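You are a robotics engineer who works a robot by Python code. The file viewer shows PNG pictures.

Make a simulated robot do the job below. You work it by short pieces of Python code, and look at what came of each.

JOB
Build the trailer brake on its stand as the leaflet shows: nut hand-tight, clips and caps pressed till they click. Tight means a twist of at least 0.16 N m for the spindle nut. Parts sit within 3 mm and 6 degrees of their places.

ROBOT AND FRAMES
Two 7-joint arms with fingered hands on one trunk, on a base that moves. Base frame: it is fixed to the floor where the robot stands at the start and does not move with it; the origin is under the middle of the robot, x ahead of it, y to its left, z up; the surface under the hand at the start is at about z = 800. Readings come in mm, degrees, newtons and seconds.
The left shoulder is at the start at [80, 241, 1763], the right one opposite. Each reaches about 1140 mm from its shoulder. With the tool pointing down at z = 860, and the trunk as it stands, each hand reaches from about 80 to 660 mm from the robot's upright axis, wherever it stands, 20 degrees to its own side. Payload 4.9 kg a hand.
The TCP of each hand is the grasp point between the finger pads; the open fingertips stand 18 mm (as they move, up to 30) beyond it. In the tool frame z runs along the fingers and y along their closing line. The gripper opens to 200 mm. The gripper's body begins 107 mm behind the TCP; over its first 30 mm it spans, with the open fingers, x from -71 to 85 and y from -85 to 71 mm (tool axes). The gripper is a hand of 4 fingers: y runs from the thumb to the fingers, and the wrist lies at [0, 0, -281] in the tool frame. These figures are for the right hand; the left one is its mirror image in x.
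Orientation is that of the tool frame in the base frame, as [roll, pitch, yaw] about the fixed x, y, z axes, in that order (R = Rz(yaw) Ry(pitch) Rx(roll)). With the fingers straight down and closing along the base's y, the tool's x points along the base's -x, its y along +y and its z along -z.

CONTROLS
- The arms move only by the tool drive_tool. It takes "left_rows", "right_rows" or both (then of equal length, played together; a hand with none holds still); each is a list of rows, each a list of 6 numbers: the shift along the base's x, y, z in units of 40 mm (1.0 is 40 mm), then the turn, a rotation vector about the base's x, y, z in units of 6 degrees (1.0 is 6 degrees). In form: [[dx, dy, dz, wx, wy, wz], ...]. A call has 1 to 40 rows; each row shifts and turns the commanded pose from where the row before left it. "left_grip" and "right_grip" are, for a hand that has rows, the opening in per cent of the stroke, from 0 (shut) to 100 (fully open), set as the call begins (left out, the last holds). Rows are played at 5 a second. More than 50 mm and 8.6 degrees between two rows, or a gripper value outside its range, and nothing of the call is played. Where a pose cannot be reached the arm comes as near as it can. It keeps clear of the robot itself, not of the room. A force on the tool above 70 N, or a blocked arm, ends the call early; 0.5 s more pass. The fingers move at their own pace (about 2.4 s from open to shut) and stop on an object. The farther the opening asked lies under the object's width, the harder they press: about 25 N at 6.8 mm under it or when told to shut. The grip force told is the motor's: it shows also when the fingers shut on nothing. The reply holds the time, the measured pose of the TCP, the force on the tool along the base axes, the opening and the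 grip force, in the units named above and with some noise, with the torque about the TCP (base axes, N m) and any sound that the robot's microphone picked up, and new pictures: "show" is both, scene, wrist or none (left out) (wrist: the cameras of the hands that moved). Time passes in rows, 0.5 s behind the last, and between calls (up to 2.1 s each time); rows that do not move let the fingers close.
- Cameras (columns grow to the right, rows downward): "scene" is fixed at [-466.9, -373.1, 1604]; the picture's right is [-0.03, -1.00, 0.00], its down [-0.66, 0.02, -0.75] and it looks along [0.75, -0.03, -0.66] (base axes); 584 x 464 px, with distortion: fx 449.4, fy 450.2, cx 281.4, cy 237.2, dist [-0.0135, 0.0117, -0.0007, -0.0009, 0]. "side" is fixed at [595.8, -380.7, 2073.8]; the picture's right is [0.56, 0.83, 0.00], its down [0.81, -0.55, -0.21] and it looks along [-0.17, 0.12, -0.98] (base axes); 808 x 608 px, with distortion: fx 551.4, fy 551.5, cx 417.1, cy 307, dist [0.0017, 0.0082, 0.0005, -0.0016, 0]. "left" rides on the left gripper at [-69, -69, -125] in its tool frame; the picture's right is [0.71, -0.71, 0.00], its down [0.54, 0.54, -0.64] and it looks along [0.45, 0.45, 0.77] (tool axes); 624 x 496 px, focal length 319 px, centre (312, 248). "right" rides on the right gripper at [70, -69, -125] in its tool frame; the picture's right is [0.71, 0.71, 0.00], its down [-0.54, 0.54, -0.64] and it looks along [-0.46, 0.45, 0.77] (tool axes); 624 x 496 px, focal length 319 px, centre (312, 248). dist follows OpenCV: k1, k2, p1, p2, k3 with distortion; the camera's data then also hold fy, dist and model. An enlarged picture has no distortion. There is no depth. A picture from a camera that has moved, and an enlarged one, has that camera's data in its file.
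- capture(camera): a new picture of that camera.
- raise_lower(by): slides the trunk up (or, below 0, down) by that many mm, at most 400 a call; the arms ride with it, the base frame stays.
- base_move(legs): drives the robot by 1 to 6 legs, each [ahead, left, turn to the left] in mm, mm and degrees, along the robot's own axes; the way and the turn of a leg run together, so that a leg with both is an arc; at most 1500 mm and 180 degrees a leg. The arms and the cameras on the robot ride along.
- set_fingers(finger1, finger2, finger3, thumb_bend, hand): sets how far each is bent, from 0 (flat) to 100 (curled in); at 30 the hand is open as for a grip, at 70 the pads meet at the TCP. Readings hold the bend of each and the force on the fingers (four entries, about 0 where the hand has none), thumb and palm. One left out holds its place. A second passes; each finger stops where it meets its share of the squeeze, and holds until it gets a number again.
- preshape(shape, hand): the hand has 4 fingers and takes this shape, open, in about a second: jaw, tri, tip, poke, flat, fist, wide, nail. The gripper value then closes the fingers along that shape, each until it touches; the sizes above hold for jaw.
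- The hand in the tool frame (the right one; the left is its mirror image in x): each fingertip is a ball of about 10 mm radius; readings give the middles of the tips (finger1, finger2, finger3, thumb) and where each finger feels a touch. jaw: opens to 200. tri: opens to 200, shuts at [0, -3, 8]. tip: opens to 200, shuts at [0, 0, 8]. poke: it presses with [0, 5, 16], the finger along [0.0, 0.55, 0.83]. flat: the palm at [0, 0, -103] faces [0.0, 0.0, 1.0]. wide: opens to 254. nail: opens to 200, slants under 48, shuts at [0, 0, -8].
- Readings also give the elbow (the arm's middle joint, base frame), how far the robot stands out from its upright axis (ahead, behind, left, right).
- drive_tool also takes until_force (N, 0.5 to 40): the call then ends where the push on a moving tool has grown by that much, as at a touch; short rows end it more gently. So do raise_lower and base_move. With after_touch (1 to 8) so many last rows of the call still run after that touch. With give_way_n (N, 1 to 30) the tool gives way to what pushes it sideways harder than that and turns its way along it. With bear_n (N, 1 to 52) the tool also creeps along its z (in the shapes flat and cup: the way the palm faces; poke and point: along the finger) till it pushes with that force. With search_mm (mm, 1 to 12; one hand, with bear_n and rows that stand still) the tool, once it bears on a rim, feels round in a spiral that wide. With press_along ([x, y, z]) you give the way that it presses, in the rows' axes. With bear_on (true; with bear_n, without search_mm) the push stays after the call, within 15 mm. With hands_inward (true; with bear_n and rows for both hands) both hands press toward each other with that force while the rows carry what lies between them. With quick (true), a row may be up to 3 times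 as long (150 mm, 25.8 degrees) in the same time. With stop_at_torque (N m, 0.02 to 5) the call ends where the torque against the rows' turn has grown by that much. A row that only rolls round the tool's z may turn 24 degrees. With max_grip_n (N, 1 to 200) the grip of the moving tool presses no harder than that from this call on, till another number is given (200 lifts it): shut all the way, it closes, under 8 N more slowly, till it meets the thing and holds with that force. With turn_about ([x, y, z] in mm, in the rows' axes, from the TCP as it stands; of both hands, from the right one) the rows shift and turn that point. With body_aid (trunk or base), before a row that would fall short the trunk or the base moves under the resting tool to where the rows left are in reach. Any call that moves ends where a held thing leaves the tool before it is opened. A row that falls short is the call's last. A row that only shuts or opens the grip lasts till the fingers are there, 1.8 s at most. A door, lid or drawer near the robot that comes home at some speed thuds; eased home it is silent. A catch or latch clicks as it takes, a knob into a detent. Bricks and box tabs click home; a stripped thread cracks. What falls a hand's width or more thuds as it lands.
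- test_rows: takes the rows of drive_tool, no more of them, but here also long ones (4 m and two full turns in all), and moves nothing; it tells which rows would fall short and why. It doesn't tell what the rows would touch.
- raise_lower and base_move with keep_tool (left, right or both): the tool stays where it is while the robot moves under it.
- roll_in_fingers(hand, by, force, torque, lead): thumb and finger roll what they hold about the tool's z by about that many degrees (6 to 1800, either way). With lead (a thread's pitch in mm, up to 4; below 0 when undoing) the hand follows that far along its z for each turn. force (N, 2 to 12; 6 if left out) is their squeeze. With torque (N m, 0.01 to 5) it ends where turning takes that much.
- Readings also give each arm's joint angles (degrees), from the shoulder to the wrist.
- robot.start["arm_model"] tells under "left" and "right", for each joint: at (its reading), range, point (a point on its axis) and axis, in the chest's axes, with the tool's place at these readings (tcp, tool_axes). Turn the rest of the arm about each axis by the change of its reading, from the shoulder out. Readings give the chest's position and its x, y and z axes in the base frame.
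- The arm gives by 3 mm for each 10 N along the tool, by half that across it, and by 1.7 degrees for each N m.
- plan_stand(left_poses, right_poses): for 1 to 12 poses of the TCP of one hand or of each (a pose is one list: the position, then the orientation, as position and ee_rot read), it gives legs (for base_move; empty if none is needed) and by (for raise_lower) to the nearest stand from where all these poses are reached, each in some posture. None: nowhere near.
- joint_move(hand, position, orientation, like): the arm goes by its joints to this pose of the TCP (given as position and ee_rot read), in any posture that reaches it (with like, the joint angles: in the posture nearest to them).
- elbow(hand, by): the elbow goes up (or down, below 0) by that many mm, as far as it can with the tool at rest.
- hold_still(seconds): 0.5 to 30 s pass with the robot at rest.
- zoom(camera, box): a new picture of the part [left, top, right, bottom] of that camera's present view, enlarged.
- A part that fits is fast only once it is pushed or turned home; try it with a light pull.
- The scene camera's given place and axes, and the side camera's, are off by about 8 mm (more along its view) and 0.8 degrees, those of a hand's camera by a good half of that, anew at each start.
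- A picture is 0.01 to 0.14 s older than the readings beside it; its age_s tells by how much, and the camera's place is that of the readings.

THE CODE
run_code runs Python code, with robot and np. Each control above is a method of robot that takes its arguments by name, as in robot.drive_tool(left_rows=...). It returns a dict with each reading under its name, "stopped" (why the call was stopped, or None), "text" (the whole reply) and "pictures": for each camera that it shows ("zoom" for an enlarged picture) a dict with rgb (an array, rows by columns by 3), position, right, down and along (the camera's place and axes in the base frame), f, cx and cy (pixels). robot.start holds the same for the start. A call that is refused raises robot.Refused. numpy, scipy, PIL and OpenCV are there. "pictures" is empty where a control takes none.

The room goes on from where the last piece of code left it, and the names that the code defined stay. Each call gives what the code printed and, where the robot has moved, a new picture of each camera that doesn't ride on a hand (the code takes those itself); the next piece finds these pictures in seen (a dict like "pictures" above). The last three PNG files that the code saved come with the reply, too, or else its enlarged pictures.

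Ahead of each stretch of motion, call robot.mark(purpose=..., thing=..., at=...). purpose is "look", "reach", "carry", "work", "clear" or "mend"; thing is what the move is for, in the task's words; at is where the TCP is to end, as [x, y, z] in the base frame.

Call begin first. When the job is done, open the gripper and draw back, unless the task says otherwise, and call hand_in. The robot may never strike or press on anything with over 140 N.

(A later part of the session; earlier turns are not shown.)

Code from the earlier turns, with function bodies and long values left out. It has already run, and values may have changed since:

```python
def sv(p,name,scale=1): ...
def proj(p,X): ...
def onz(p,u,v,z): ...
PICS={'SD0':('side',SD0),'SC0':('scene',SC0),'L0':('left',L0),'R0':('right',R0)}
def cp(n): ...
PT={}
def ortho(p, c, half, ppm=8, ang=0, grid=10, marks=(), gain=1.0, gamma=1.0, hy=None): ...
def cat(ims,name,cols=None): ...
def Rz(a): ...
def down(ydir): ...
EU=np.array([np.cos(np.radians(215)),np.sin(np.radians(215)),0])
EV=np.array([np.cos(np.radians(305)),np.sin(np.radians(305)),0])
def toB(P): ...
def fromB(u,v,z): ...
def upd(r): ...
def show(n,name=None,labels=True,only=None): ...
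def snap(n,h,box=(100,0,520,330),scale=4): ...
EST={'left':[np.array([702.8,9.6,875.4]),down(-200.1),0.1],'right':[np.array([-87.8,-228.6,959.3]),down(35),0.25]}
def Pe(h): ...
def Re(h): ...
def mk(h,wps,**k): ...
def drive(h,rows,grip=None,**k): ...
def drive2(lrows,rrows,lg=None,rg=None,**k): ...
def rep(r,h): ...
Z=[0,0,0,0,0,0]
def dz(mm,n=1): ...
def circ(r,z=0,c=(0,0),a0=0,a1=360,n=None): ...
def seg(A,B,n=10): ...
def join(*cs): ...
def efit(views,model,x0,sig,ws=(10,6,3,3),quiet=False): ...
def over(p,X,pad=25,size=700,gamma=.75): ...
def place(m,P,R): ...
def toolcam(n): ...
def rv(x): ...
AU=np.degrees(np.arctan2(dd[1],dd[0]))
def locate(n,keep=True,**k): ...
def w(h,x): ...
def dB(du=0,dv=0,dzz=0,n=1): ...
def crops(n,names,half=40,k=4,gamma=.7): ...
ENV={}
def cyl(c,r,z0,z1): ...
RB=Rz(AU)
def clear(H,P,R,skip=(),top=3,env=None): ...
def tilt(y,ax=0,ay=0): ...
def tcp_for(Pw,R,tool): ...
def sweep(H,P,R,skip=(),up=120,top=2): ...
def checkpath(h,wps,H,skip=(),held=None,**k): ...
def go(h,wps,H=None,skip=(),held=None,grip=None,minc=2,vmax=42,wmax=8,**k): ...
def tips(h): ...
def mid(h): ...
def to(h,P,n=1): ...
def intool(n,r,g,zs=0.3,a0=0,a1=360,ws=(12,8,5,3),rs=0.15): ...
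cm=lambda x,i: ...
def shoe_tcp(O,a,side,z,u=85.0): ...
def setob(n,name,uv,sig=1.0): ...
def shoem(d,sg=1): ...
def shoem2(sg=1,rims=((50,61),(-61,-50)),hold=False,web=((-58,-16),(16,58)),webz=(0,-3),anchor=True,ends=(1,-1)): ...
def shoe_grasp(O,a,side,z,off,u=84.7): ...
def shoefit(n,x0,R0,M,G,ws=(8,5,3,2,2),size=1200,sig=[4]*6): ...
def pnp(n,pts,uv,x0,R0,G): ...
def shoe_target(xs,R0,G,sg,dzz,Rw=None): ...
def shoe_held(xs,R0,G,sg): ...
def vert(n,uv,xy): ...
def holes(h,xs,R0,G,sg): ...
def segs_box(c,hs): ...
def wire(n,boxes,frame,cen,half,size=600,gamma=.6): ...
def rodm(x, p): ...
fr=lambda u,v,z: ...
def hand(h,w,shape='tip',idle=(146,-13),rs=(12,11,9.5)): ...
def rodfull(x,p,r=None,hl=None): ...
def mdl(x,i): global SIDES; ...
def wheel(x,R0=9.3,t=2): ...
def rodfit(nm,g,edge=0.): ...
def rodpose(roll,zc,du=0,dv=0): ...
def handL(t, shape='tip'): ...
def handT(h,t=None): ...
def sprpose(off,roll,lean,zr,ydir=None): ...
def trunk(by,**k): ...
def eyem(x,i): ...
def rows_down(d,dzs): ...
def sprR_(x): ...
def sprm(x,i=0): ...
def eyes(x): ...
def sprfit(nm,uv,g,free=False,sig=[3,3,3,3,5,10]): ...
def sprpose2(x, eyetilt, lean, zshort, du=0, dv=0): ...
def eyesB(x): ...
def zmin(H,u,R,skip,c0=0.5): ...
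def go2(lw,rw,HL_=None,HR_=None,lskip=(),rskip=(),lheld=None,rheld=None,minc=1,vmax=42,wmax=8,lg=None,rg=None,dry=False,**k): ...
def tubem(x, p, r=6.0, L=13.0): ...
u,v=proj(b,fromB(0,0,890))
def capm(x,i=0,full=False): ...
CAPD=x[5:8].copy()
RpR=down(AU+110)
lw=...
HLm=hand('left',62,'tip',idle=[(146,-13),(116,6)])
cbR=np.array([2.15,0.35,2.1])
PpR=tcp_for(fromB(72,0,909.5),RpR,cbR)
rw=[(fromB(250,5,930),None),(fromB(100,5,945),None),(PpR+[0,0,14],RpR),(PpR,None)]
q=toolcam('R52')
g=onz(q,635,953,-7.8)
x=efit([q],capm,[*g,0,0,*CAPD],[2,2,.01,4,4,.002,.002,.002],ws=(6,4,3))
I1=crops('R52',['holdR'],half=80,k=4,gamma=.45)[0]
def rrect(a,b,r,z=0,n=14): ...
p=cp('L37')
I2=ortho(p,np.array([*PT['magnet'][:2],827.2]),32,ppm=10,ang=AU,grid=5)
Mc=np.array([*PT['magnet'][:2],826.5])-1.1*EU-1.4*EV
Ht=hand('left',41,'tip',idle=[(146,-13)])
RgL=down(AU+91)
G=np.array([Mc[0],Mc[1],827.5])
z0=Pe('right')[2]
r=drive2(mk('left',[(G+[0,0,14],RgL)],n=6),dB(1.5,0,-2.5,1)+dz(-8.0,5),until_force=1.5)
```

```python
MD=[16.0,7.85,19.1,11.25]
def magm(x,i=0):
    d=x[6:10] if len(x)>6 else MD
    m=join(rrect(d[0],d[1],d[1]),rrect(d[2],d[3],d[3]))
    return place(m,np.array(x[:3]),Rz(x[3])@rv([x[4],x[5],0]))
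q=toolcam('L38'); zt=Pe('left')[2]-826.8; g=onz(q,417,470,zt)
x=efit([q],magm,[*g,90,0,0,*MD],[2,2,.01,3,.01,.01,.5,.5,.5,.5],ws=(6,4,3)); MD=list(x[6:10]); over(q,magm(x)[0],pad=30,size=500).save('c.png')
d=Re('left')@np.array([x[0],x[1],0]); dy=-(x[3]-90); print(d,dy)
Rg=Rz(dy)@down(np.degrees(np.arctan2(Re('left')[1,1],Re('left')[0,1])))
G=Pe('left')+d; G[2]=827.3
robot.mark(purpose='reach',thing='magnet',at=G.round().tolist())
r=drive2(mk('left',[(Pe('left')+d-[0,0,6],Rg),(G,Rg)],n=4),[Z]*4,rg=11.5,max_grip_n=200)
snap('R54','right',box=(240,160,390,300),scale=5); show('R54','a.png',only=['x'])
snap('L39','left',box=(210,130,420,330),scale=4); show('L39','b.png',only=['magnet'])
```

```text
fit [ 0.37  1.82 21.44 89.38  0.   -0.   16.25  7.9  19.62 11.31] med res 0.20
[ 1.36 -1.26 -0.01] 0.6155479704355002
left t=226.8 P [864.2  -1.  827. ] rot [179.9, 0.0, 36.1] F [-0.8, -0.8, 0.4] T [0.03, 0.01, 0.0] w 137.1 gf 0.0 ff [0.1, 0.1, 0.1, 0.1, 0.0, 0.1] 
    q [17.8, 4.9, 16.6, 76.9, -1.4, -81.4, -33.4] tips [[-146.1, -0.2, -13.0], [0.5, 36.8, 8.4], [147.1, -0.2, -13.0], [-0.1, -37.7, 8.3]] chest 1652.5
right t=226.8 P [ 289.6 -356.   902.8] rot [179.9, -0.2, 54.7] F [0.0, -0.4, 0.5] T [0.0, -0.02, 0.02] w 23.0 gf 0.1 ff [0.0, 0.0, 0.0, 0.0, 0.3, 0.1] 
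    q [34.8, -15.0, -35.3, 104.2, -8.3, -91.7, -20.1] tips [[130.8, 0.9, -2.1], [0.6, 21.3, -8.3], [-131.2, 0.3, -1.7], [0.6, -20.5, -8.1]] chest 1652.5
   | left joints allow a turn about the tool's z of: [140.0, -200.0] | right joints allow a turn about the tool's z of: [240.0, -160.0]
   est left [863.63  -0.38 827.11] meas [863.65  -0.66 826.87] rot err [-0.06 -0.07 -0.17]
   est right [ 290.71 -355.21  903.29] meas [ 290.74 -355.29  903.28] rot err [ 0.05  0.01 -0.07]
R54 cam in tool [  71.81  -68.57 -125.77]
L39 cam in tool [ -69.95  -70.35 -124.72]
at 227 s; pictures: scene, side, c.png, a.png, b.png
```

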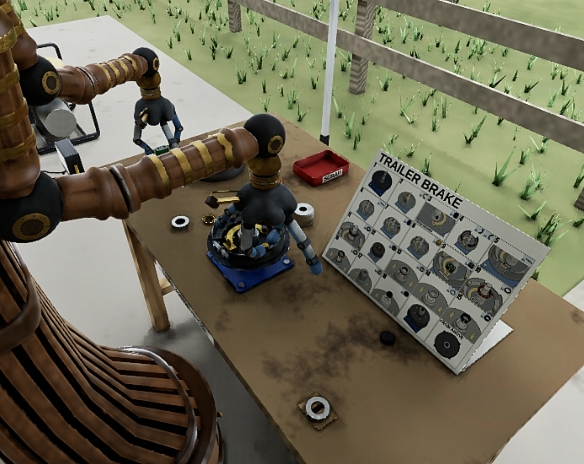

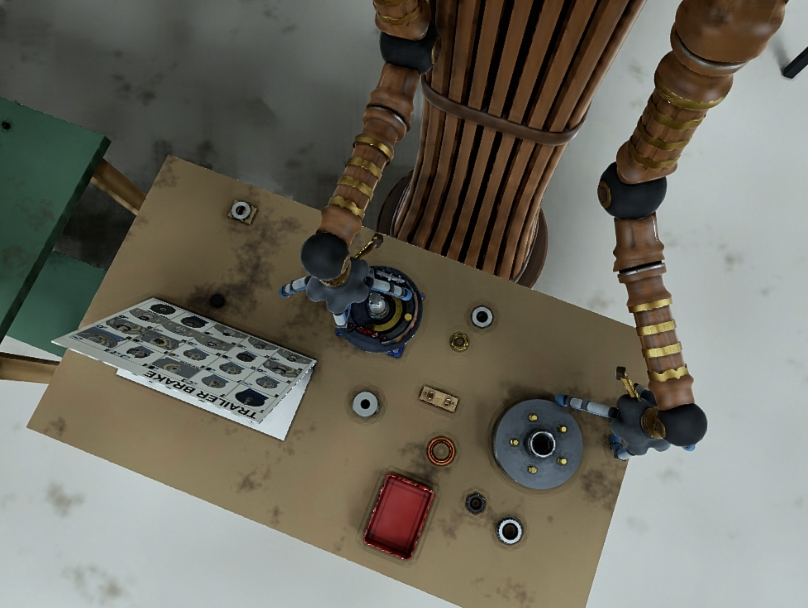

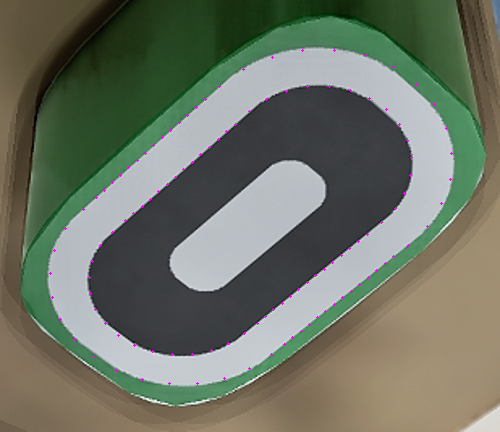

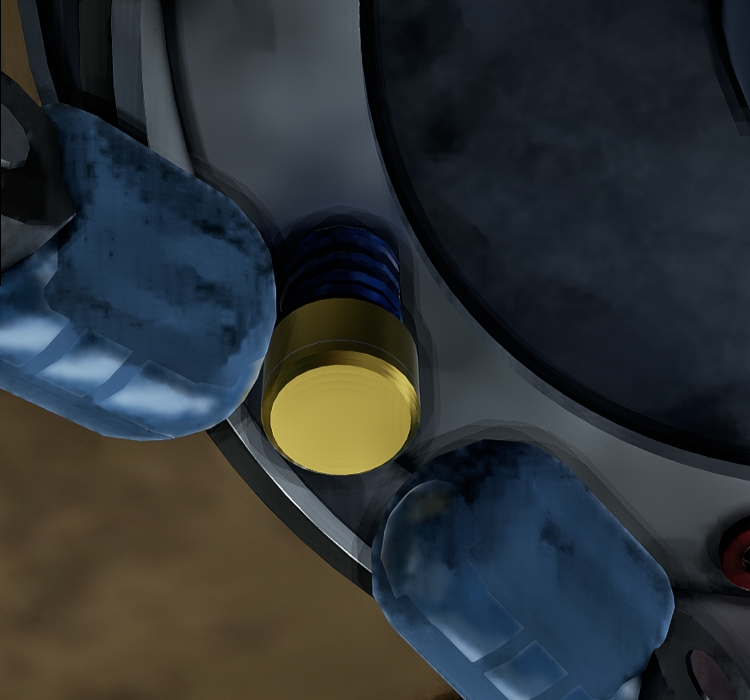

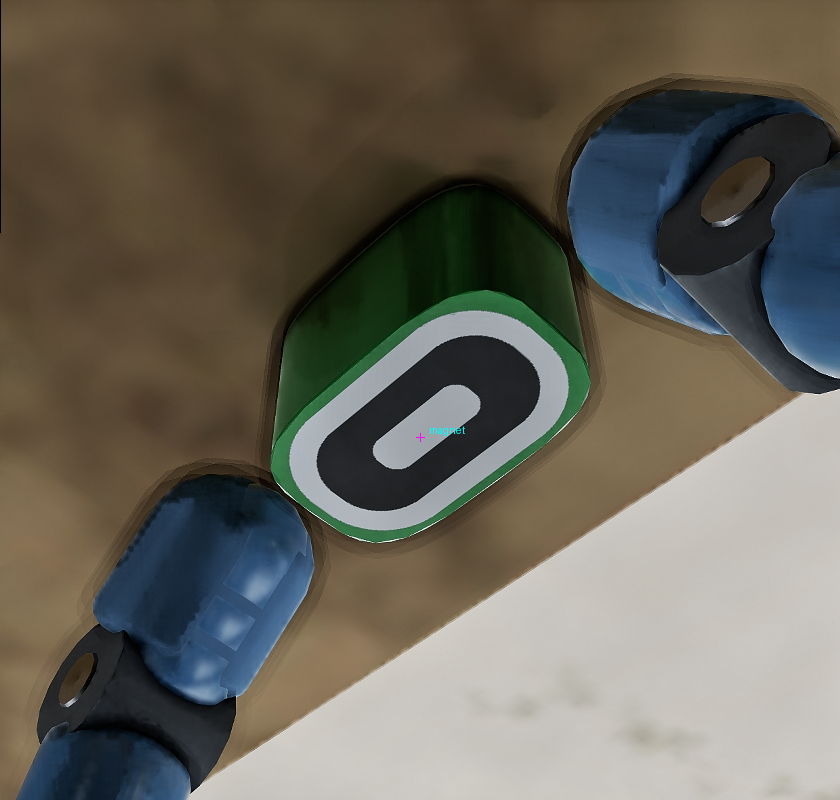

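```python
r=upd(robot.set_fingers(hand='left',finger2=65.5,thumb_bend=65.5)); rep(r,'left')
robot.mark(purpose='carry',thing='magnet',at=fromB(0.5,-53,906).round().tolist())
rr=dz(11,3)+[Z]; rr[2][:2]=((Re('right')@[1.9,0.3,0])[:2]/40).tolist()
r=drive2([[0,0,z/40,0,0,0] for z in(5,10,18,22)],rr)
snap('L40','left',box=(240,170,400,320),scale=5); show('L40','b.png',only=['x'])
```

```text
left t=228.0 P [864.3  -1.6 828.1] rot [179.7, 0.0, 36.2] F [1.0, -0.8, 1.6] T [-0.12, -0.05, 0.02] w 133.0 gf 9.1 ff [0.1, 9.0, 0.1, 0.0, 8.3, 0.1] 
    q [17.8, 4.8, 16.6, 77.1, -1.2, -81.4, -33.4] tips [[-146.1, -0.2, -13.0], [-0.2, 38.5, 13.8], [147.1, -0.2, -13.0], [0.1, -16.6, 6.4]] chest 1652.5
   | left_mean force: [0.01, 0.56, 0.98] | left_touch: [-, [0.0, 31.4, 13.5], -, [-0.6, -9.4, 6.4]] | right_mean force: [0.34, 0.1, 0.25] | right_touch: [-, -, -, [0.0, -21.0, 1.3]]
left t=229.3 P [864.6  -0.5 883.1] rot [179.9, -0.1, 36.2] F [-0.8, 0.3, -1.4] T [0.0, 0.0, 0.02] w 134.3 gf 3.6 ff [0.0, 3.8, 0.0, 0.0, 3.7, 0.0] 
    q [17.5, 3.4, 16.3, 86.4, -0.9, -89.4, -33.0] tips [[-146.1, -0.2, -13.0], [0.1, 32.6, 13.7], [147.1, -0.2, -13.0], [0.2, -25.3, 8.6]] chest 1652.4
right t=229.3 P [ 291.4 -354.7  914.3] rot [179.9, -0.2, 54.7] F [0.4, -0.6, -0.2] T [0.0, 0.01, 0.03] w 21.7 gf 0.0 ff [0.0, 0.1, 0.0, 0.1, 0.0, 0.0] 
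    q [34.5, -15.1, -35.4, 105.8, -8.5, -93.2, -19.9] tips [[144.2, 0.6, -12.9], [-0.1, 22.1, -7.4], [-144.5, 0.3, -11.6], [0.3, -21.0, -7.0]] chest 1652.4
   | left_touch: [-, [0.2, 24.5, 12.8], -, [-0.1, -17.2, 7.9]] | left joints allow a turn about the tool's z of: [140.0, -200.0] | right joints allow a turn about the tool's z of: [240.0, -160.0]
   est left [863.79  -0.44 882.2 ] meas [864.09  -0.57 882.38] rot err [-0.04 -0.14 -0.06]
   est right [ 292.1  -353.78  914.27] meas [ 292.21 -353.69  914.23] rot err [ 0.05  0.01 -0.08]
L40 cam in tool [ -70.29  -69.72 -123.54]
at 229 s; pictures: scene, side, b.png
```

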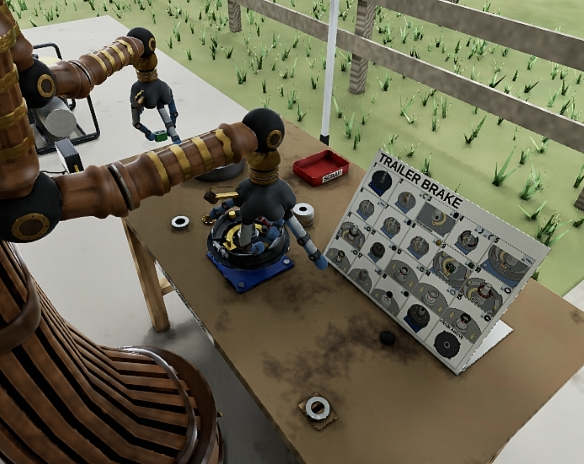

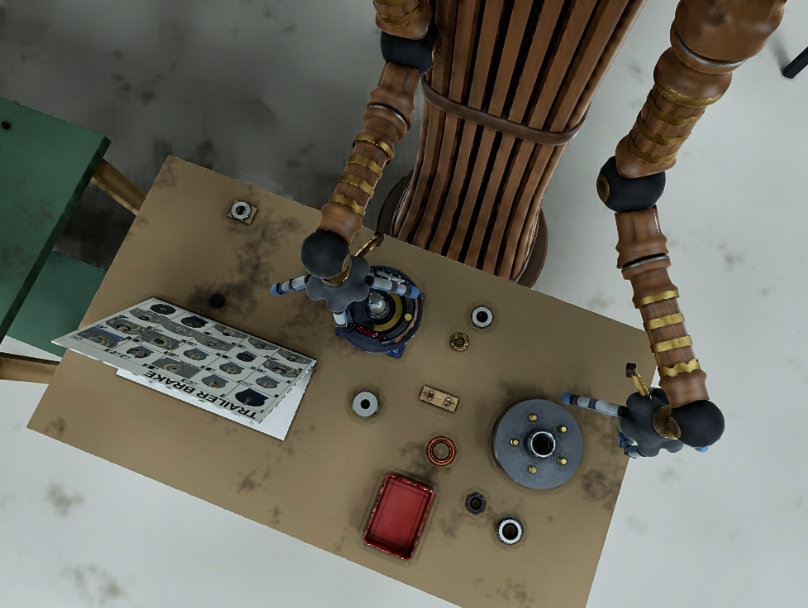

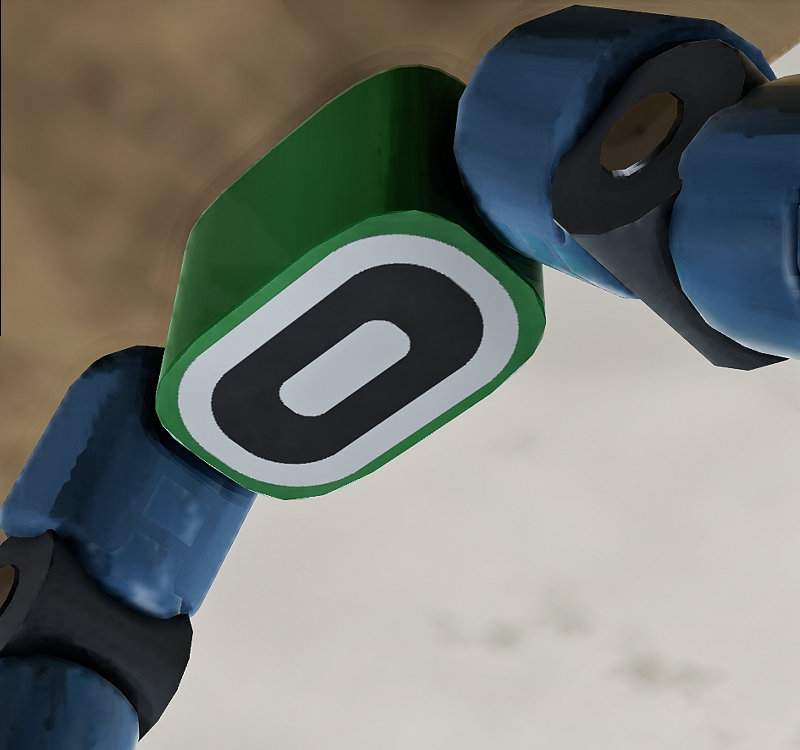

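```python
def magfit(nm,uv,g,sig=[3,3,3,5,8,8],ws=(12,8,5,3)):
    q=toolcam(nm); g=np.array(g,float)
    if uv is not None: g[:3]=onz(q,*uv,g[2])
    x=efit([q],magm,g,sig,ws=ws); return x,over(q,magm(x)[0],pad=40,size=500)
x0,i0=magfit('L39',(428,427),[0,0,0.3,90,0,0])
MX,i1=magfit('L40',(346,368),[0,0,2,90,0,-5]); cat([i0,i1],'a.png')
print(Rz(MX[3])@rv([MX[4],MX[5],0]))
```

```text
fit [-0.75 -0.71  0.84 89.63  0.01 -0.67] med res 0.18
fit [-0.31  5.18  0.92 89.84  0.45 -4.21] med res 0.18
[[ 0.   -1.    0.01]
 [ 1.    0.   -0.07]
 [ 0.07  0.01  1.  ]]
at 229 s; pictures: a.png
```

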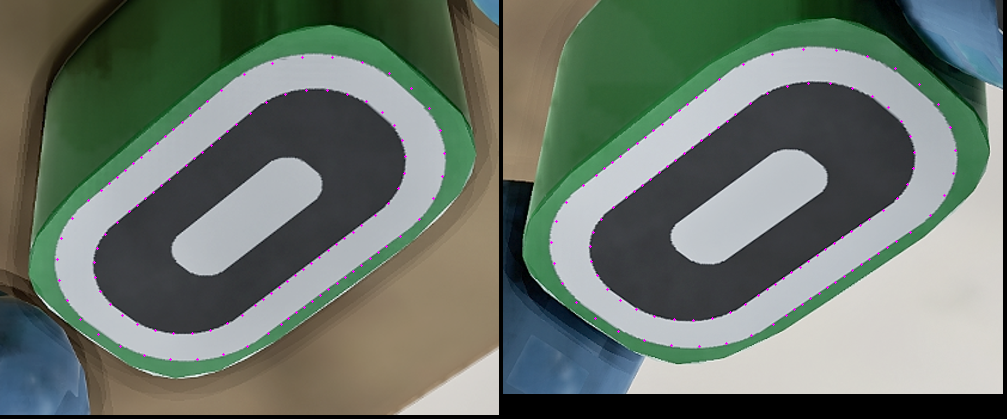

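```python
p=cp('R52')
tq=np.array([toB(onz(p,*uv,895.5)) for uv in((1020,179),(1104,141),(1117,173),(1027,216))]); print(tq,tq.mean(0))
pq=np.array([toB(onz(p,*uv,878.5)) for uv in((868,128),(1150,2),(923,321))]); print(pq)
def magR(x): return Rz(x[3])@rv([x[4],x[5],0])
def magpose(x,zb,u=0.5,v=-53,ang=0):
    Rw=down(AU+ang)@Rz(90); R=Rw@magR(x).T
    return tcp_for(fromB(u,v,zb+27),R,x[:3]),R
P,R=magpose(MX,900)
ENV.pop('magnet',None); ENV['capR']=cyl(fromB(72,0,0),8,896,908.5)
mheld=np.array([[0,y,z,12.5] for y in(-4,5,13) for z in(12,17)])
lw=[(Pe('left')+[0,0,50]+EU*20-EV*20,None),(fromB(-235,-75,965),R)]
r=go2(lw,[(Pe('right'),None)],handT('left'),handT('right'),rskip=('capR','holdR'),lheld=mheld,rg=0,vmax=40)
robot.mark(purpose='work',thing='hold-down cap (right)',at=fromB(72,0,905).round().tolist())
r=drive('right',dz(-15,10),until_force=22)
```

```text
[[  2.21 -54.77 895.5 ]
 [ -5.96 -54.43 895.5 ]
 [ -6.53 -51.21 895.5 ]
 [  2.4  -51.33 895.5 ]] [ -1.97 -52.93 895.5 ]
[[ 12.88 -62.35 878.5 ]
 [-16.72 -60.41 878.5 ]
 [ 13.31 -41.45 878.5 ]]
path 15 rows [(38.8, 'drum', 'a', 0), (55.7, 'table', 'held', 0), (119.1, 'obear', 'held', 12), (124.0, 'shoeL', 'f2', 14)]
path 1 rows [(9.3, 'shoeR', 'thn', 0), (17.4, 'shoeL', 'a', 0), (17.6, 'spindle', 'a', 0), (17.7, 'sprR', 'thn', 0)]
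hands apart 114 15 rows every row is in reach
left t=232.9 P [ 501.2 -116.2  965.1] rot [175.7, 0.9, -55.2] F [-0.1, 0.6, -1.6] T [0.02, -0.03, 0.03] w 133.8 gf 5.8 ff [0.0, 6.1, 0.0, 0.1, 6.0, 0.1] 
    q [-10.1, -19.7, -3.9, 119.3, 3.2, -99.4, -76.2] tips [[-146.1, -0.2, -13.0], [-0.5, 35.4, 15.7], [147.1, -0.2, -13.0], [0.0, -19.8, 8.2]] chest 1653.4
right t=232.9 P [ 290.9 -354.6  914.4] rot [179.9, -0.2, 54.7] F [0.1, -0.8, -0.1] T [-0.02, 0.06, 0.0] w 0.1 gf 24.8 ff [0.0, 0.0, 0.0, 0.0, 0.0, 0.0] 
    q [34.5, -15.1, -35.4, 105.8, -8.5, -93.1, -19.9] tips [[115.5, 0.1, 6.7], [0.0, 8.2, -9.3], [-116.6, 0.3, 6.4], [0.4, -5.2, -8.7]] chest 1653.4
   | left_touch: [-, [0.2, 27.8, 15.3], -, [-0.3, -13.1, 9.2]] | left joints allow a turn about the tool's z of: [150.0, -90.0] | right joints allow a turn about the tool's z of: [240.0, -160.0]
   est left [ 500.71 -115.4   965.19] meas [ 500.55 -115.26  965.23] rot err [0.32 0.4  0.15]
   est right [ 291.84 -353.81  914.23] meas [ 291.08 -353.9   914.12] rot err [ 0.07 -0.04 -0.06]
right t=235.0 P [ 291.  -355.6  907.1] rot [179.6, -0.1, 54.8] F [0.4, 0.1, 19.8] T [0.0, 0.07, 0.0] w 0.1 gf 24.9 ff [0.0, 0.1, 0.0, 0.0, 0.0, 0.1] 
    q [34.4, -15.0, -35.2, 104.7, -8.4, -92.0, -19.8] tips [[115.5, 0.1, 6.7], [0.0, 8.2, -9.3], [-114.7, -0.4, 5.2], [0.4, -5.2, -8.7]] chest 1651.9
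   | left_touch: [-, [0.1, 28.3, 14.9], -, [-0.1, -13.3, 8.0]] | right joints allow a turn about the tool's z of: [240.0, -160.0] | heard: snap
   est right [ 291.19 -354.92  907.39] meas [ 291.19 -354.92  907.39] rot err [-0.16 -0.13  0.02]
at 235 s; pictures: scene, side
```

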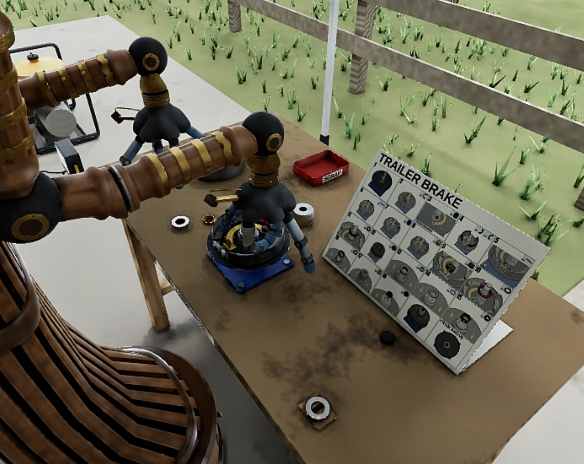

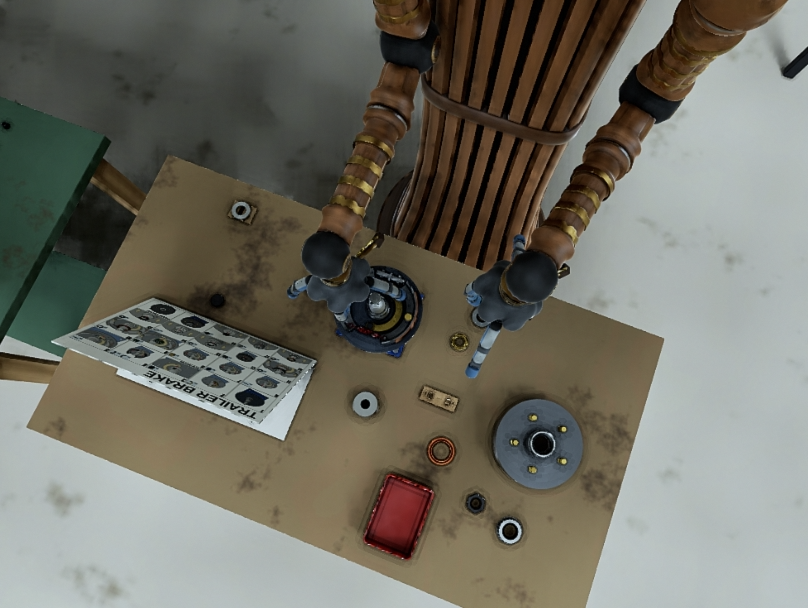

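```python
ENV['capR']=cyl(fromB(72,0,0),8,896,906.8)
snap('L41','left',box=(230,170,400,320),scale=5)
MX,i1=magfit('L41',None,MX+[0,3.5,1,0,0,-2],ws=(20,14,8,5,3)); i1.save('c.png')
P,R=magpose(MX,901,u=-1.9,ang=-1.1)
lw=[(fromB(-110,-105,962),R),(fromB(-25,-85,950),None),(P+[0,0,12]-EV*4,None),(P,None)]
P0=Pe('right')
rw=[(P0+[0,0,40]+EU*8,None),(fromB(250,-40,955),None),(np.array([*PT['washer'][:2],905.]),None)]
go2(lw,rw,handT('left'),handT('right'),rskip=('capR','holdR'),lheld=mheld+[0,3,1,0],vmax=34,dry=True)
```

```text
L41 cam in tool [ -70.71  -69.46 -125.06]
fit [-0.32  9.04  1.82 89.79  0.5  -8.07] med res 0.18
path 10 rows [(4.4, 'tang', 'held', 9), (14.1, 'adj', 'held', 9), (15.3, 'shoeL', 'thn', 8), (16.9, 'shoeR', 'f2n', 9)]
path 14 rows [(4.9, 'spindle', 'a', 0), (7.3, 'shoeR', 'thn', 0), (12.2, 'sprR', 'thn', 0), (13.0, 'shoeL', 'an', 0)]
hands apart 131 14 rows every row is in reach
at 235 s; pictures: scene, side, c.png
```

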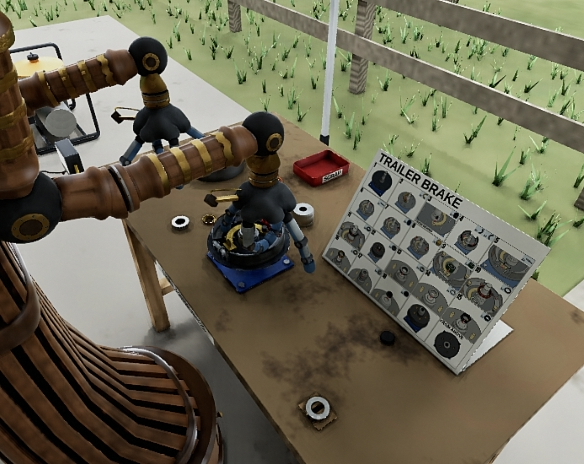

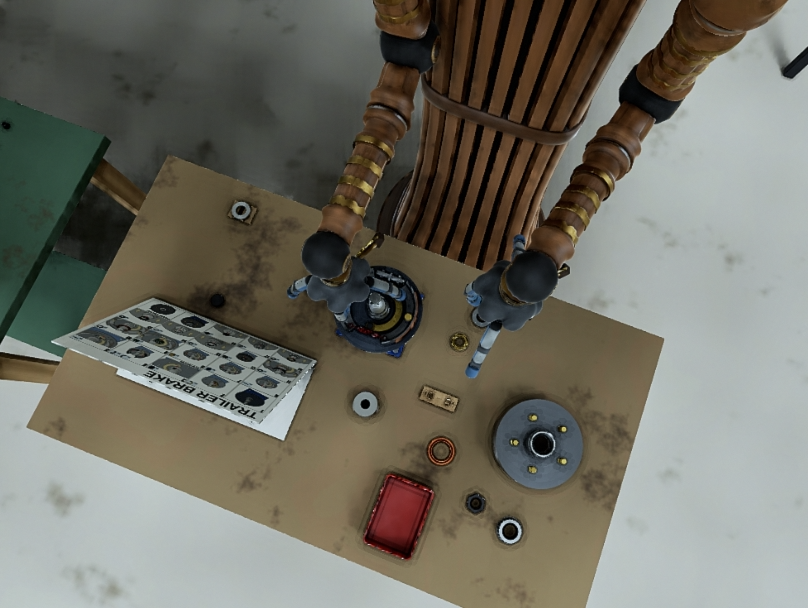

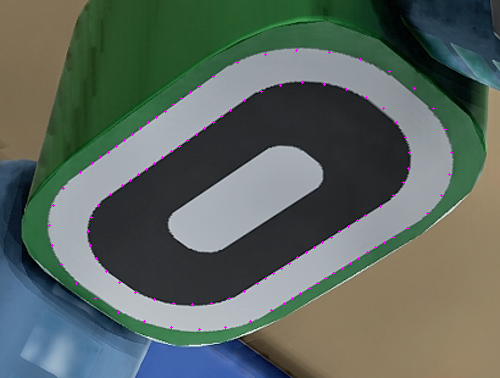

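```python
robot.mark(purpose='carry',thing='magnet',at=P.round().tolist())
r=go2(lw,rw,handT('left'),handT('right'),rskip=('capR','holdR'),lheld=mheld+[0,3,1,0],vmax=34)
snap('L42','left',box=(130,60,480,380),scale=4); show('L42','a.png',only=['ancL','ancR','cliptop','stub1','stub2','baseA','boltF'])
snap('SC13','scene',box=(int(u)-48,int(v)-38,int(u)+48,int(v)+38),scale=6); sv(PICS['SC13'][1],'b.png',1.6)
```

```text
path 10 rows [(4.4, 'tang', 'held', 9), (14.1, 'adj', 'held', 9), (15.3, 'shoeL', 'thn', 8), (16.9, 'shoeR', 'f2n', 9)]
path 14 rows [(4.9, 'spindle', 'a', 0), (7.3, 'shoeR', 'thn', 0), (12.2, 'sprR', 'thn', 0), (13.0, 'shoeL', 'an', 0)]
hands apart 131 14 rows every row is in reach
left t=238.8 P [ 330.6 -263.2  927.7] rot [171.9, 0.3, -56.3] F [-0.4, 0.0, -1.3] T [0.02, -0.03, -0.01] w 133.8 gf 6.5 ff [0.0, 6.1, 0.0, 0.1, 6.2, 0.0] 
    q [-16.8, -4.7, -23.9, 100.4, 4.6, -91.1, -50.8] tips [[-146.1, -0.2, -13.0], [-0.5, 35.4, 15.7], [147.1, -0.2, -13.0], [0.0, -19.8, 8.2]] chest 1653.0
right t=238.8 P [ -49.6 -450.5  897.4] rot [-179.9, 0.2, 54.7] F [-0.4, 0.8, 0.8] T [0.0, -0.01, 0.0] w 0.1 gf 25.0 ff [0.0, 0.0, 0.0, 0.0, 0.1, 0.0] 
    q [45.2, -12.7, 1.7, 104.4, 0.3, -91.7, -66.3] tips [[115.5, 0.1, 6.7], [0.0, 8.2, -9.3], [-114.7, -0.4, 5.2], [0.4, -5.2, -8.7]] chest 1653.0
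   | left_touch: [-, [-0.4, 27.9, 15.0], -, [0.5, -13.3, 9.3]] | left joints allow a turn about the tool's z of: [120.0, -220.0] | right joints allow a turn about the tool's z of: [250.0, -110.0]
   est left [ 330.4  -262.82  927.78] meas [ 330.28 -263.    927.32] rot err [-0.19 -0.11  0.24]
   est right [ -49.25 -449.94  897.18] meas [ -49.25 -449.94  897.18] rot err [-0.02  0.34 -0.  ]
L42 cam in tool [ -70.36  -68.92 -124.08]
at 239 s; pictures: scene, side, a.png, b.png
```

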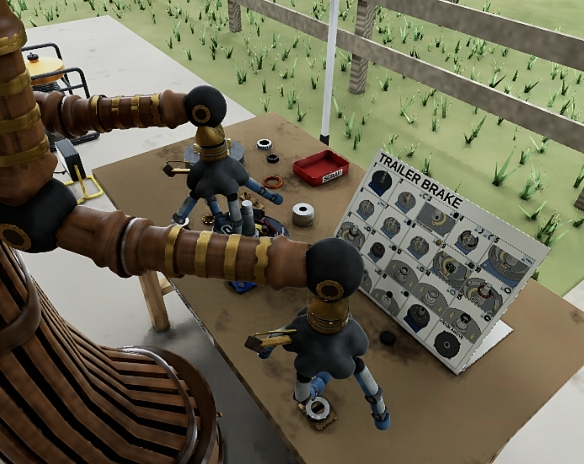

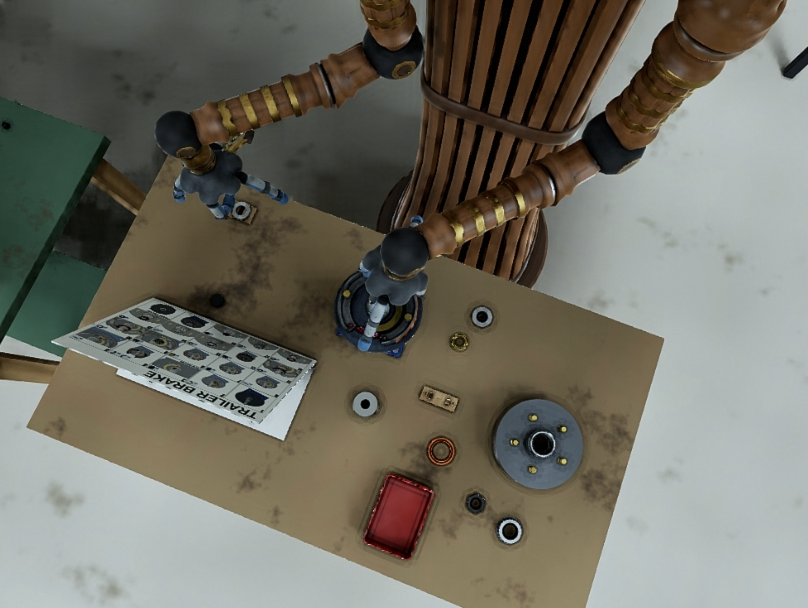

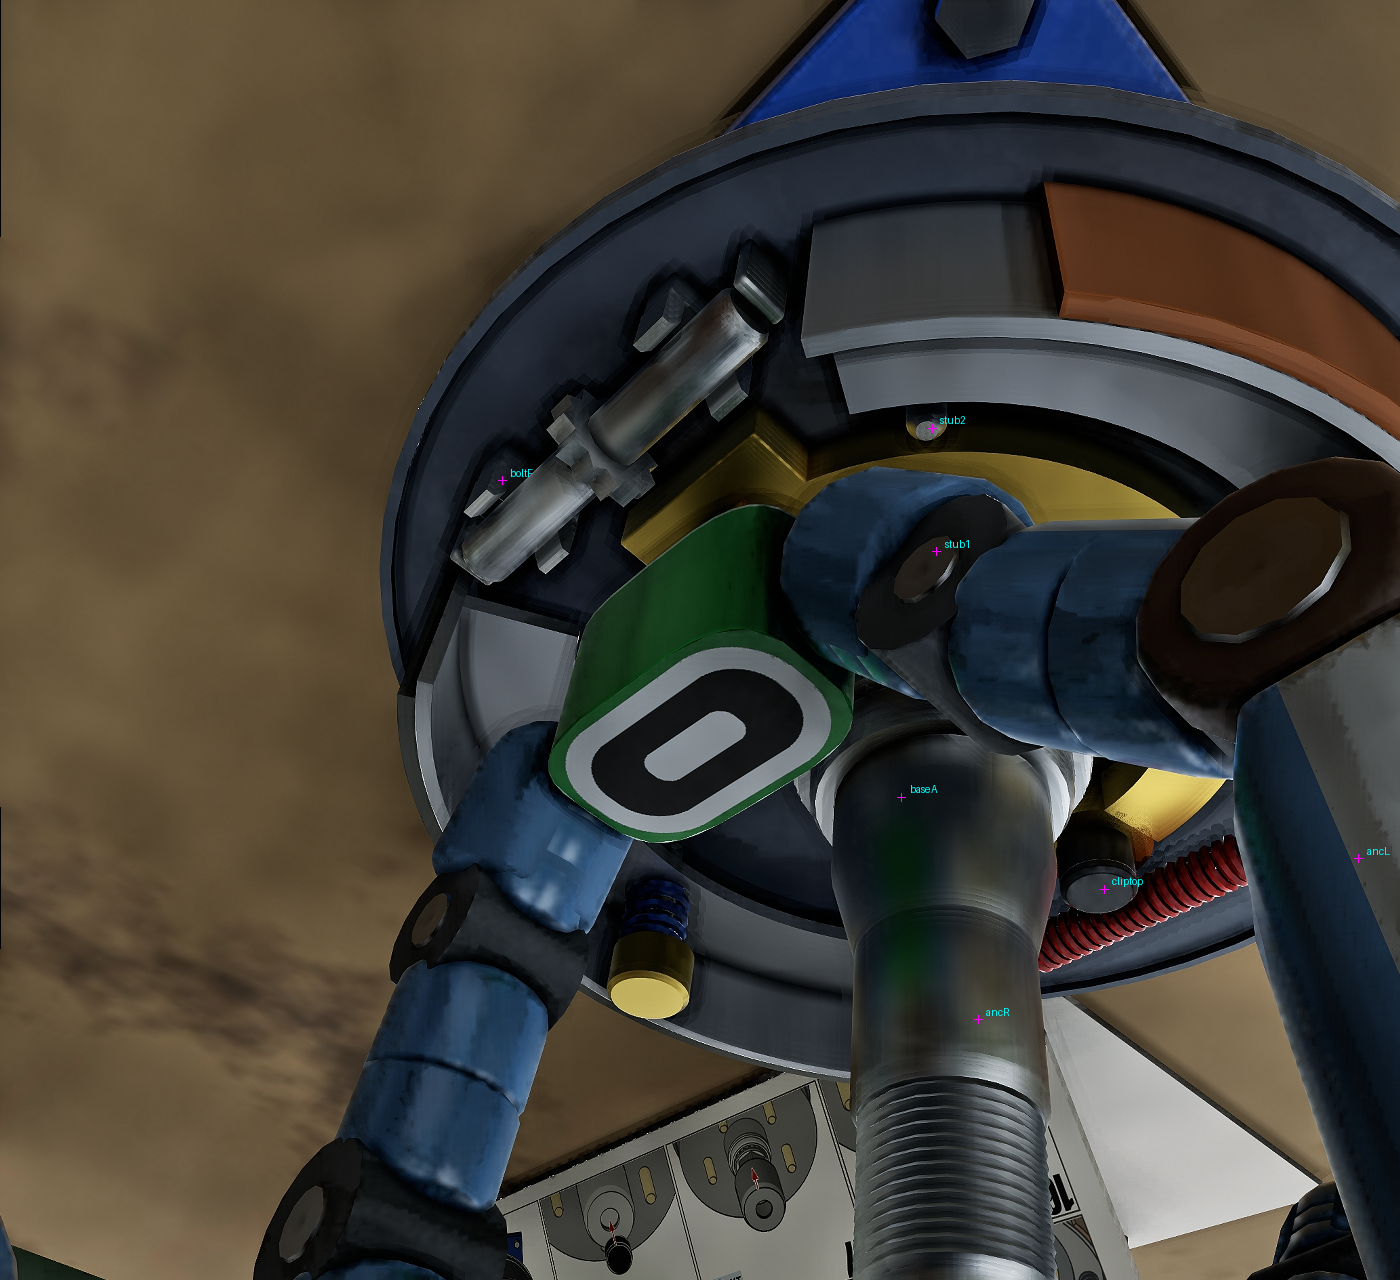

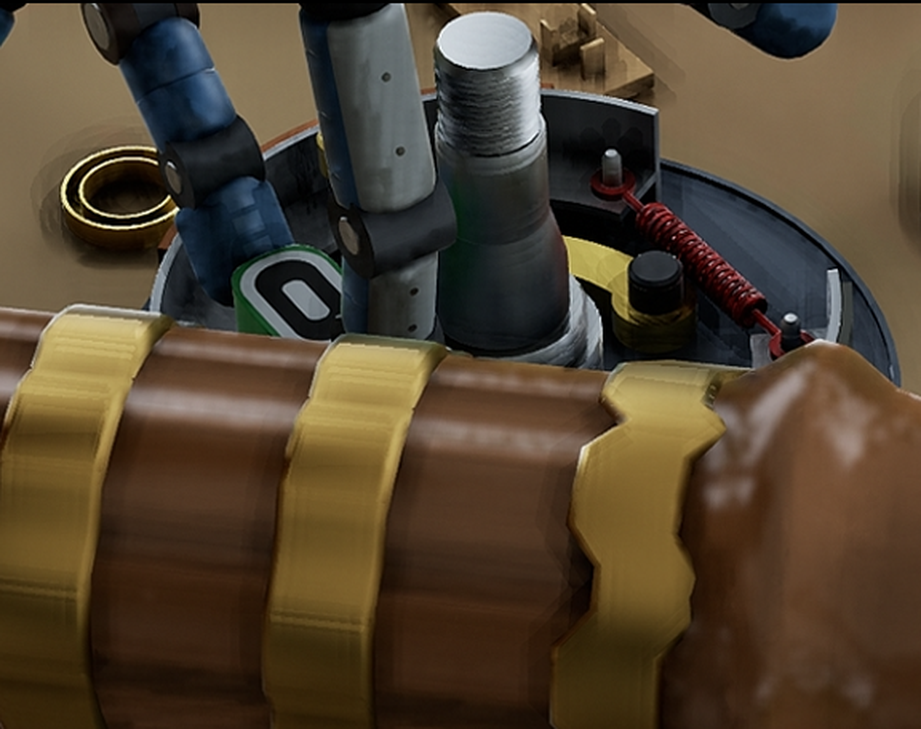

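```python
PT['capRt']=fromB(72,0,906.8); PT['capLt']=fromB(-72,0,906.8)
locate('L42',keep=False,stub2=(926,430.5,.6),cliptop=(1099,891,.8),capRt=(649.5,998.5,1.5))
MX,i1=magfit('L42',None,MX,ws=(8,5,3))
Rm=Re('left')@magR(MX); top=w('left',MX[:3]); bot=top+27*Rm[:,2]
print('top',toB(top),'bottom',toB(bot),'long axis in B',RB.T@Rm[:,0] if False else [Rm[:,0]@EU,Rm[:,0]@EV,Rm[2,0]])
p=cp('L42'); print('pad corners',toB(onz(p,622,543,878.5)),toB(onz(p,757,437,878.5)))
cat([i1,crops('L42',[fromB(-2,-62,878.5)],half=130,k=3,gamma=.5)[0]],'a.png')
```

```text
locate L42 [ 0.73 -0.14 -0.38  0.02  0.02  0.  ] res [ 0.3  0.3  0.6 -0.9 -2.2  0.6]
sync left by [ 0.4   0.27 -0.8 ] [-0.2  -0.16  0.31]
fit [-0.21  9.12  2.11 89.83  0.74 -8.06] med res 0.19
top [ -1.94 -52.71 926.16] bottom [ -1.94 -52.47 899.17] long axis in B [np.float64(0.9998998875177081), np.float64(-0.014149083066959748), np.float64(-0.00013561135257348603)]
pad corners [ 12.65 -62.07 878.5 ] [-16.67 -60.96 878.5 ]
at 239 s; pictures: a.png
```

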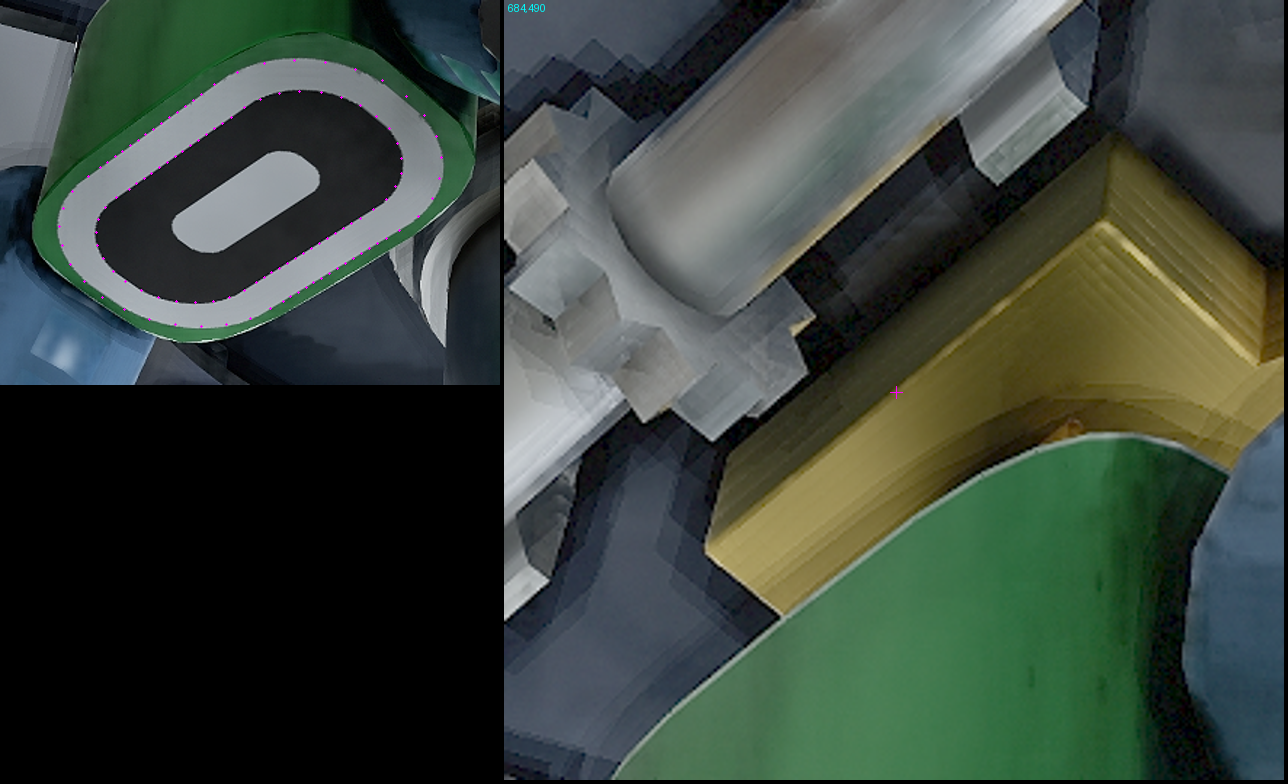

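```python
tc=toB(onz(p,743.2,499.2,878.5)); print('tang base corner',tc)
dv=np.clip((tc[1]+1.6-52.9)/2-toB(bot)[1],-1,1); print(dv)
z0=Pe('left')[2]
r=drive('left',dB(0,dv,-2,1)+dz(-20.5,8),until_force=3)
print(Pe('left')[2]-z0)
snap('L43','left',box=(130,60,480,380),scale=3); show('L43','a.png',only=['ancL','ancR','cliptop','stub1','stub2','capRt'])
```

```text
tang base corner [ -7.45 -54.8  878.5 ]
-0.5735015720070393
left t=240.9 P [ 330.8 -262.1  906.8] rot [171.9, 0.3, -56.3] F [-0.8, 1.0, 0.8] T [0.06, 0.03, 0.02] w 133.7 gf 6.5 ff [0.0, 6.4, 0.0, 0.0, 6.7, 0.0] 
    q [-16.8, -4.7, -23.8, 97.4, 4.6, -88.2, -51.1] tips [[-146.1, -0.2, -13.0], [-0.5, 35.4, 15.7], [147.1, -0.2, -13.0], [0.0, -19.8, 8.2]] chest 1653.1
   | left_touch: [-, [-0.2, 29.0, 15.1], -, [-0.3, -13.2, 8.6]] | left joints allow a turn about the tool's z of: [120.0, -220.0]
   est left [ 330.51 -262.07  904.69] meas [ 330.79 -262.05  906.47] rot err [ 0.07  0.06 -0.05]
-22.285925009472976
L43 cam in tool [ -69.61  -69.09 -124.41]
at 241 s; pictures: scene, side, a.png
```

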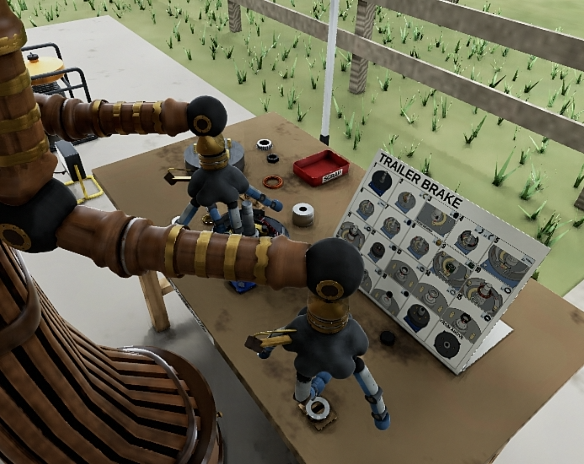

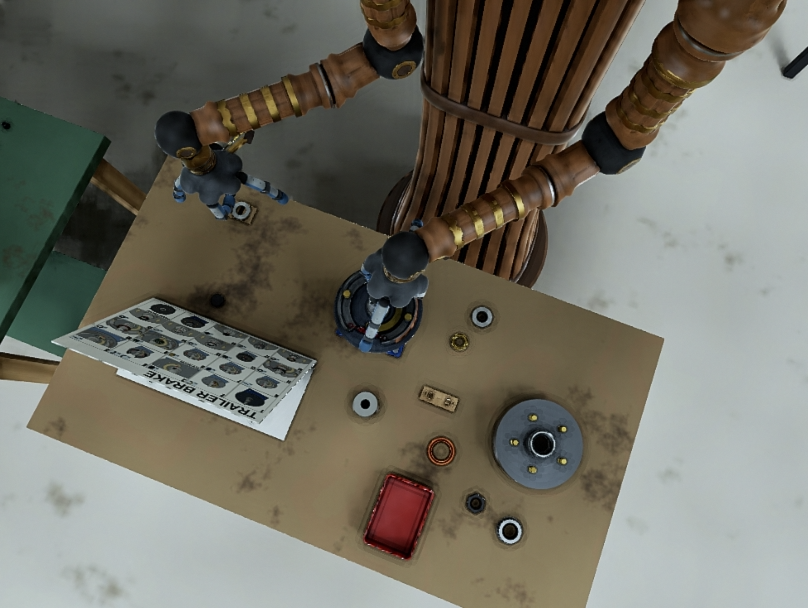

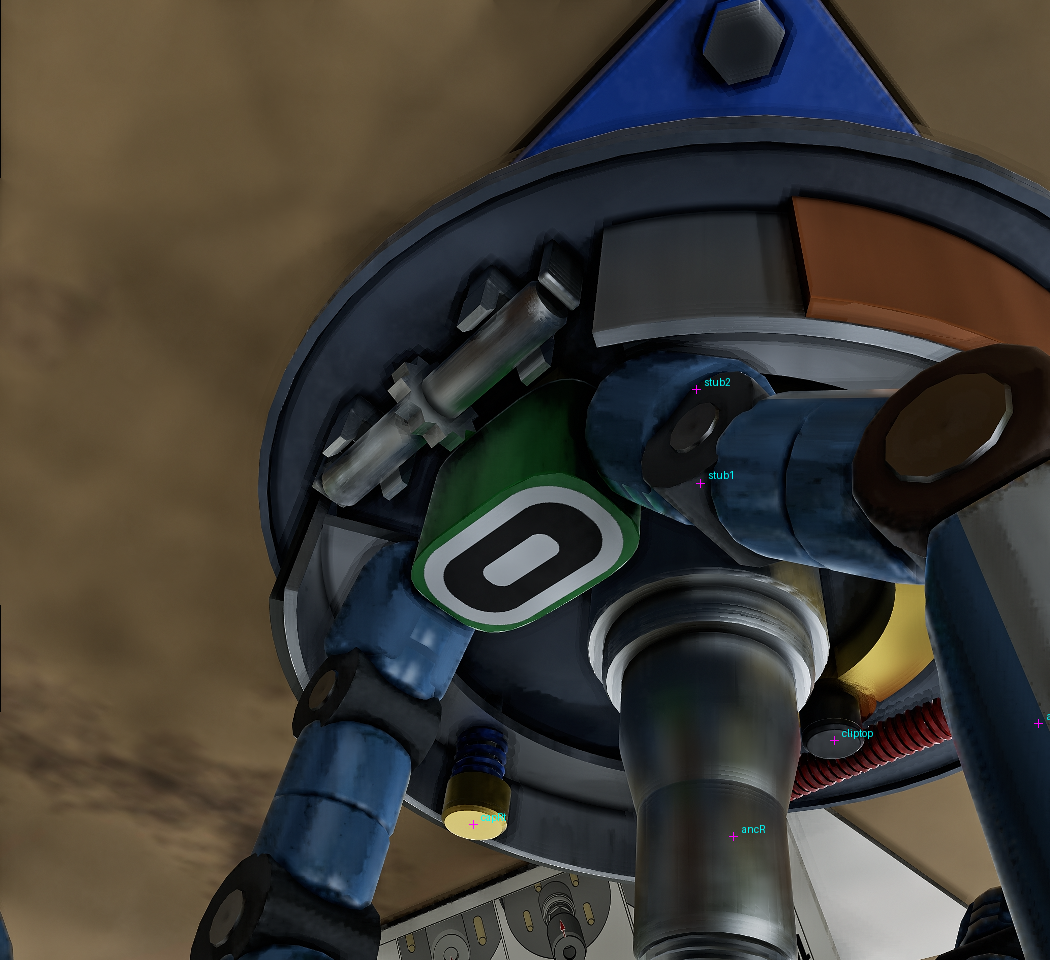

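```python
EST['left'][0][2]=906.2
r=drive('left',dB(2.0,0,0.3,1),until_force=6)
robot.mark(purpose='clear',thing='magnet',at=fromB(-20,-70,960).round().tolist())
r=upd(robot.set_fingers(hand='left',finger2=56,thumb_bend=62.5)); rep(r,'left')
snap('L44','left',box=(130,60,480,380),scale=3); show('L44','a.png',only=['ancL','ancR','cliptop','stub1','stub2','capRt'])
snap('R55','right',box=(230,60,400,230),scale=5); show('R55','b.png',only=['washer'])
```

```text
left t=241.6 P [ 329.5 -263.9  907.4] rot [171.9, 0.3, -56.3] F [-0.4, -0.1, 0.3] T [0.0, 0.01, 0.0] w 133.9 gf 4.0 ff [0.0, 4.3, 0.0, 0.1, 2.8, 0.0] 
    q [-16.9, -4.6, -24.0, 97.3, 4.6, -88.1, -50.8] tips [[-146.1, -0.2, -13.0], [0.6, 34.3, 14.7], [147.1, -0.2, -13.0], [0.1, -22.9, 7.3]] chest 1653.1
   | left_touch: [-, [0.1, 26.8, 14.1], -, [0.6, -15.2, 8.4]] | left joints allow a turn about the tool's z of: [120.0, -220.0]
   est left [ 328.82 -263.32  906.54] meas [ 328.43 -264.09  906.82] rot err [ 0.04  0.06 -0.08]
left t=243.2 P [ 330.2 -264.   907.7] rot [172.0, 0.3, -56.3] F [1.5, 1.3, 2.7] T [0.09, -0.08, -0.03] w 134.6 gf 1.3 ff [0.0, 0.0, 0.1, 0.1, 3.1, 0.0] 
    q [-16.9, -4.6, -24.0, 97.4, 4.5, -88.3, -50.8] tips [[-146.1, -0.2, -13.0], [-0.5, 49.5, 12.0], [147.1, -0.2, -13.0], [-0.6, -26.3, 9.4]] chest 1653.1
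   | left_mean force: [0.22, 0.16, 1.13] | left_touch: [-, -, -, [-3.1, -27.8, 21.0]] | right_mean force: [0.05, 0.04, -0.09]
L44 cam in tool [ -70.58  -69.46 -124.41]
R55 cam in tool [  69.78  -69.56 -124.94]
at 243 s; pictures: scene, side, a.png, b.png
```

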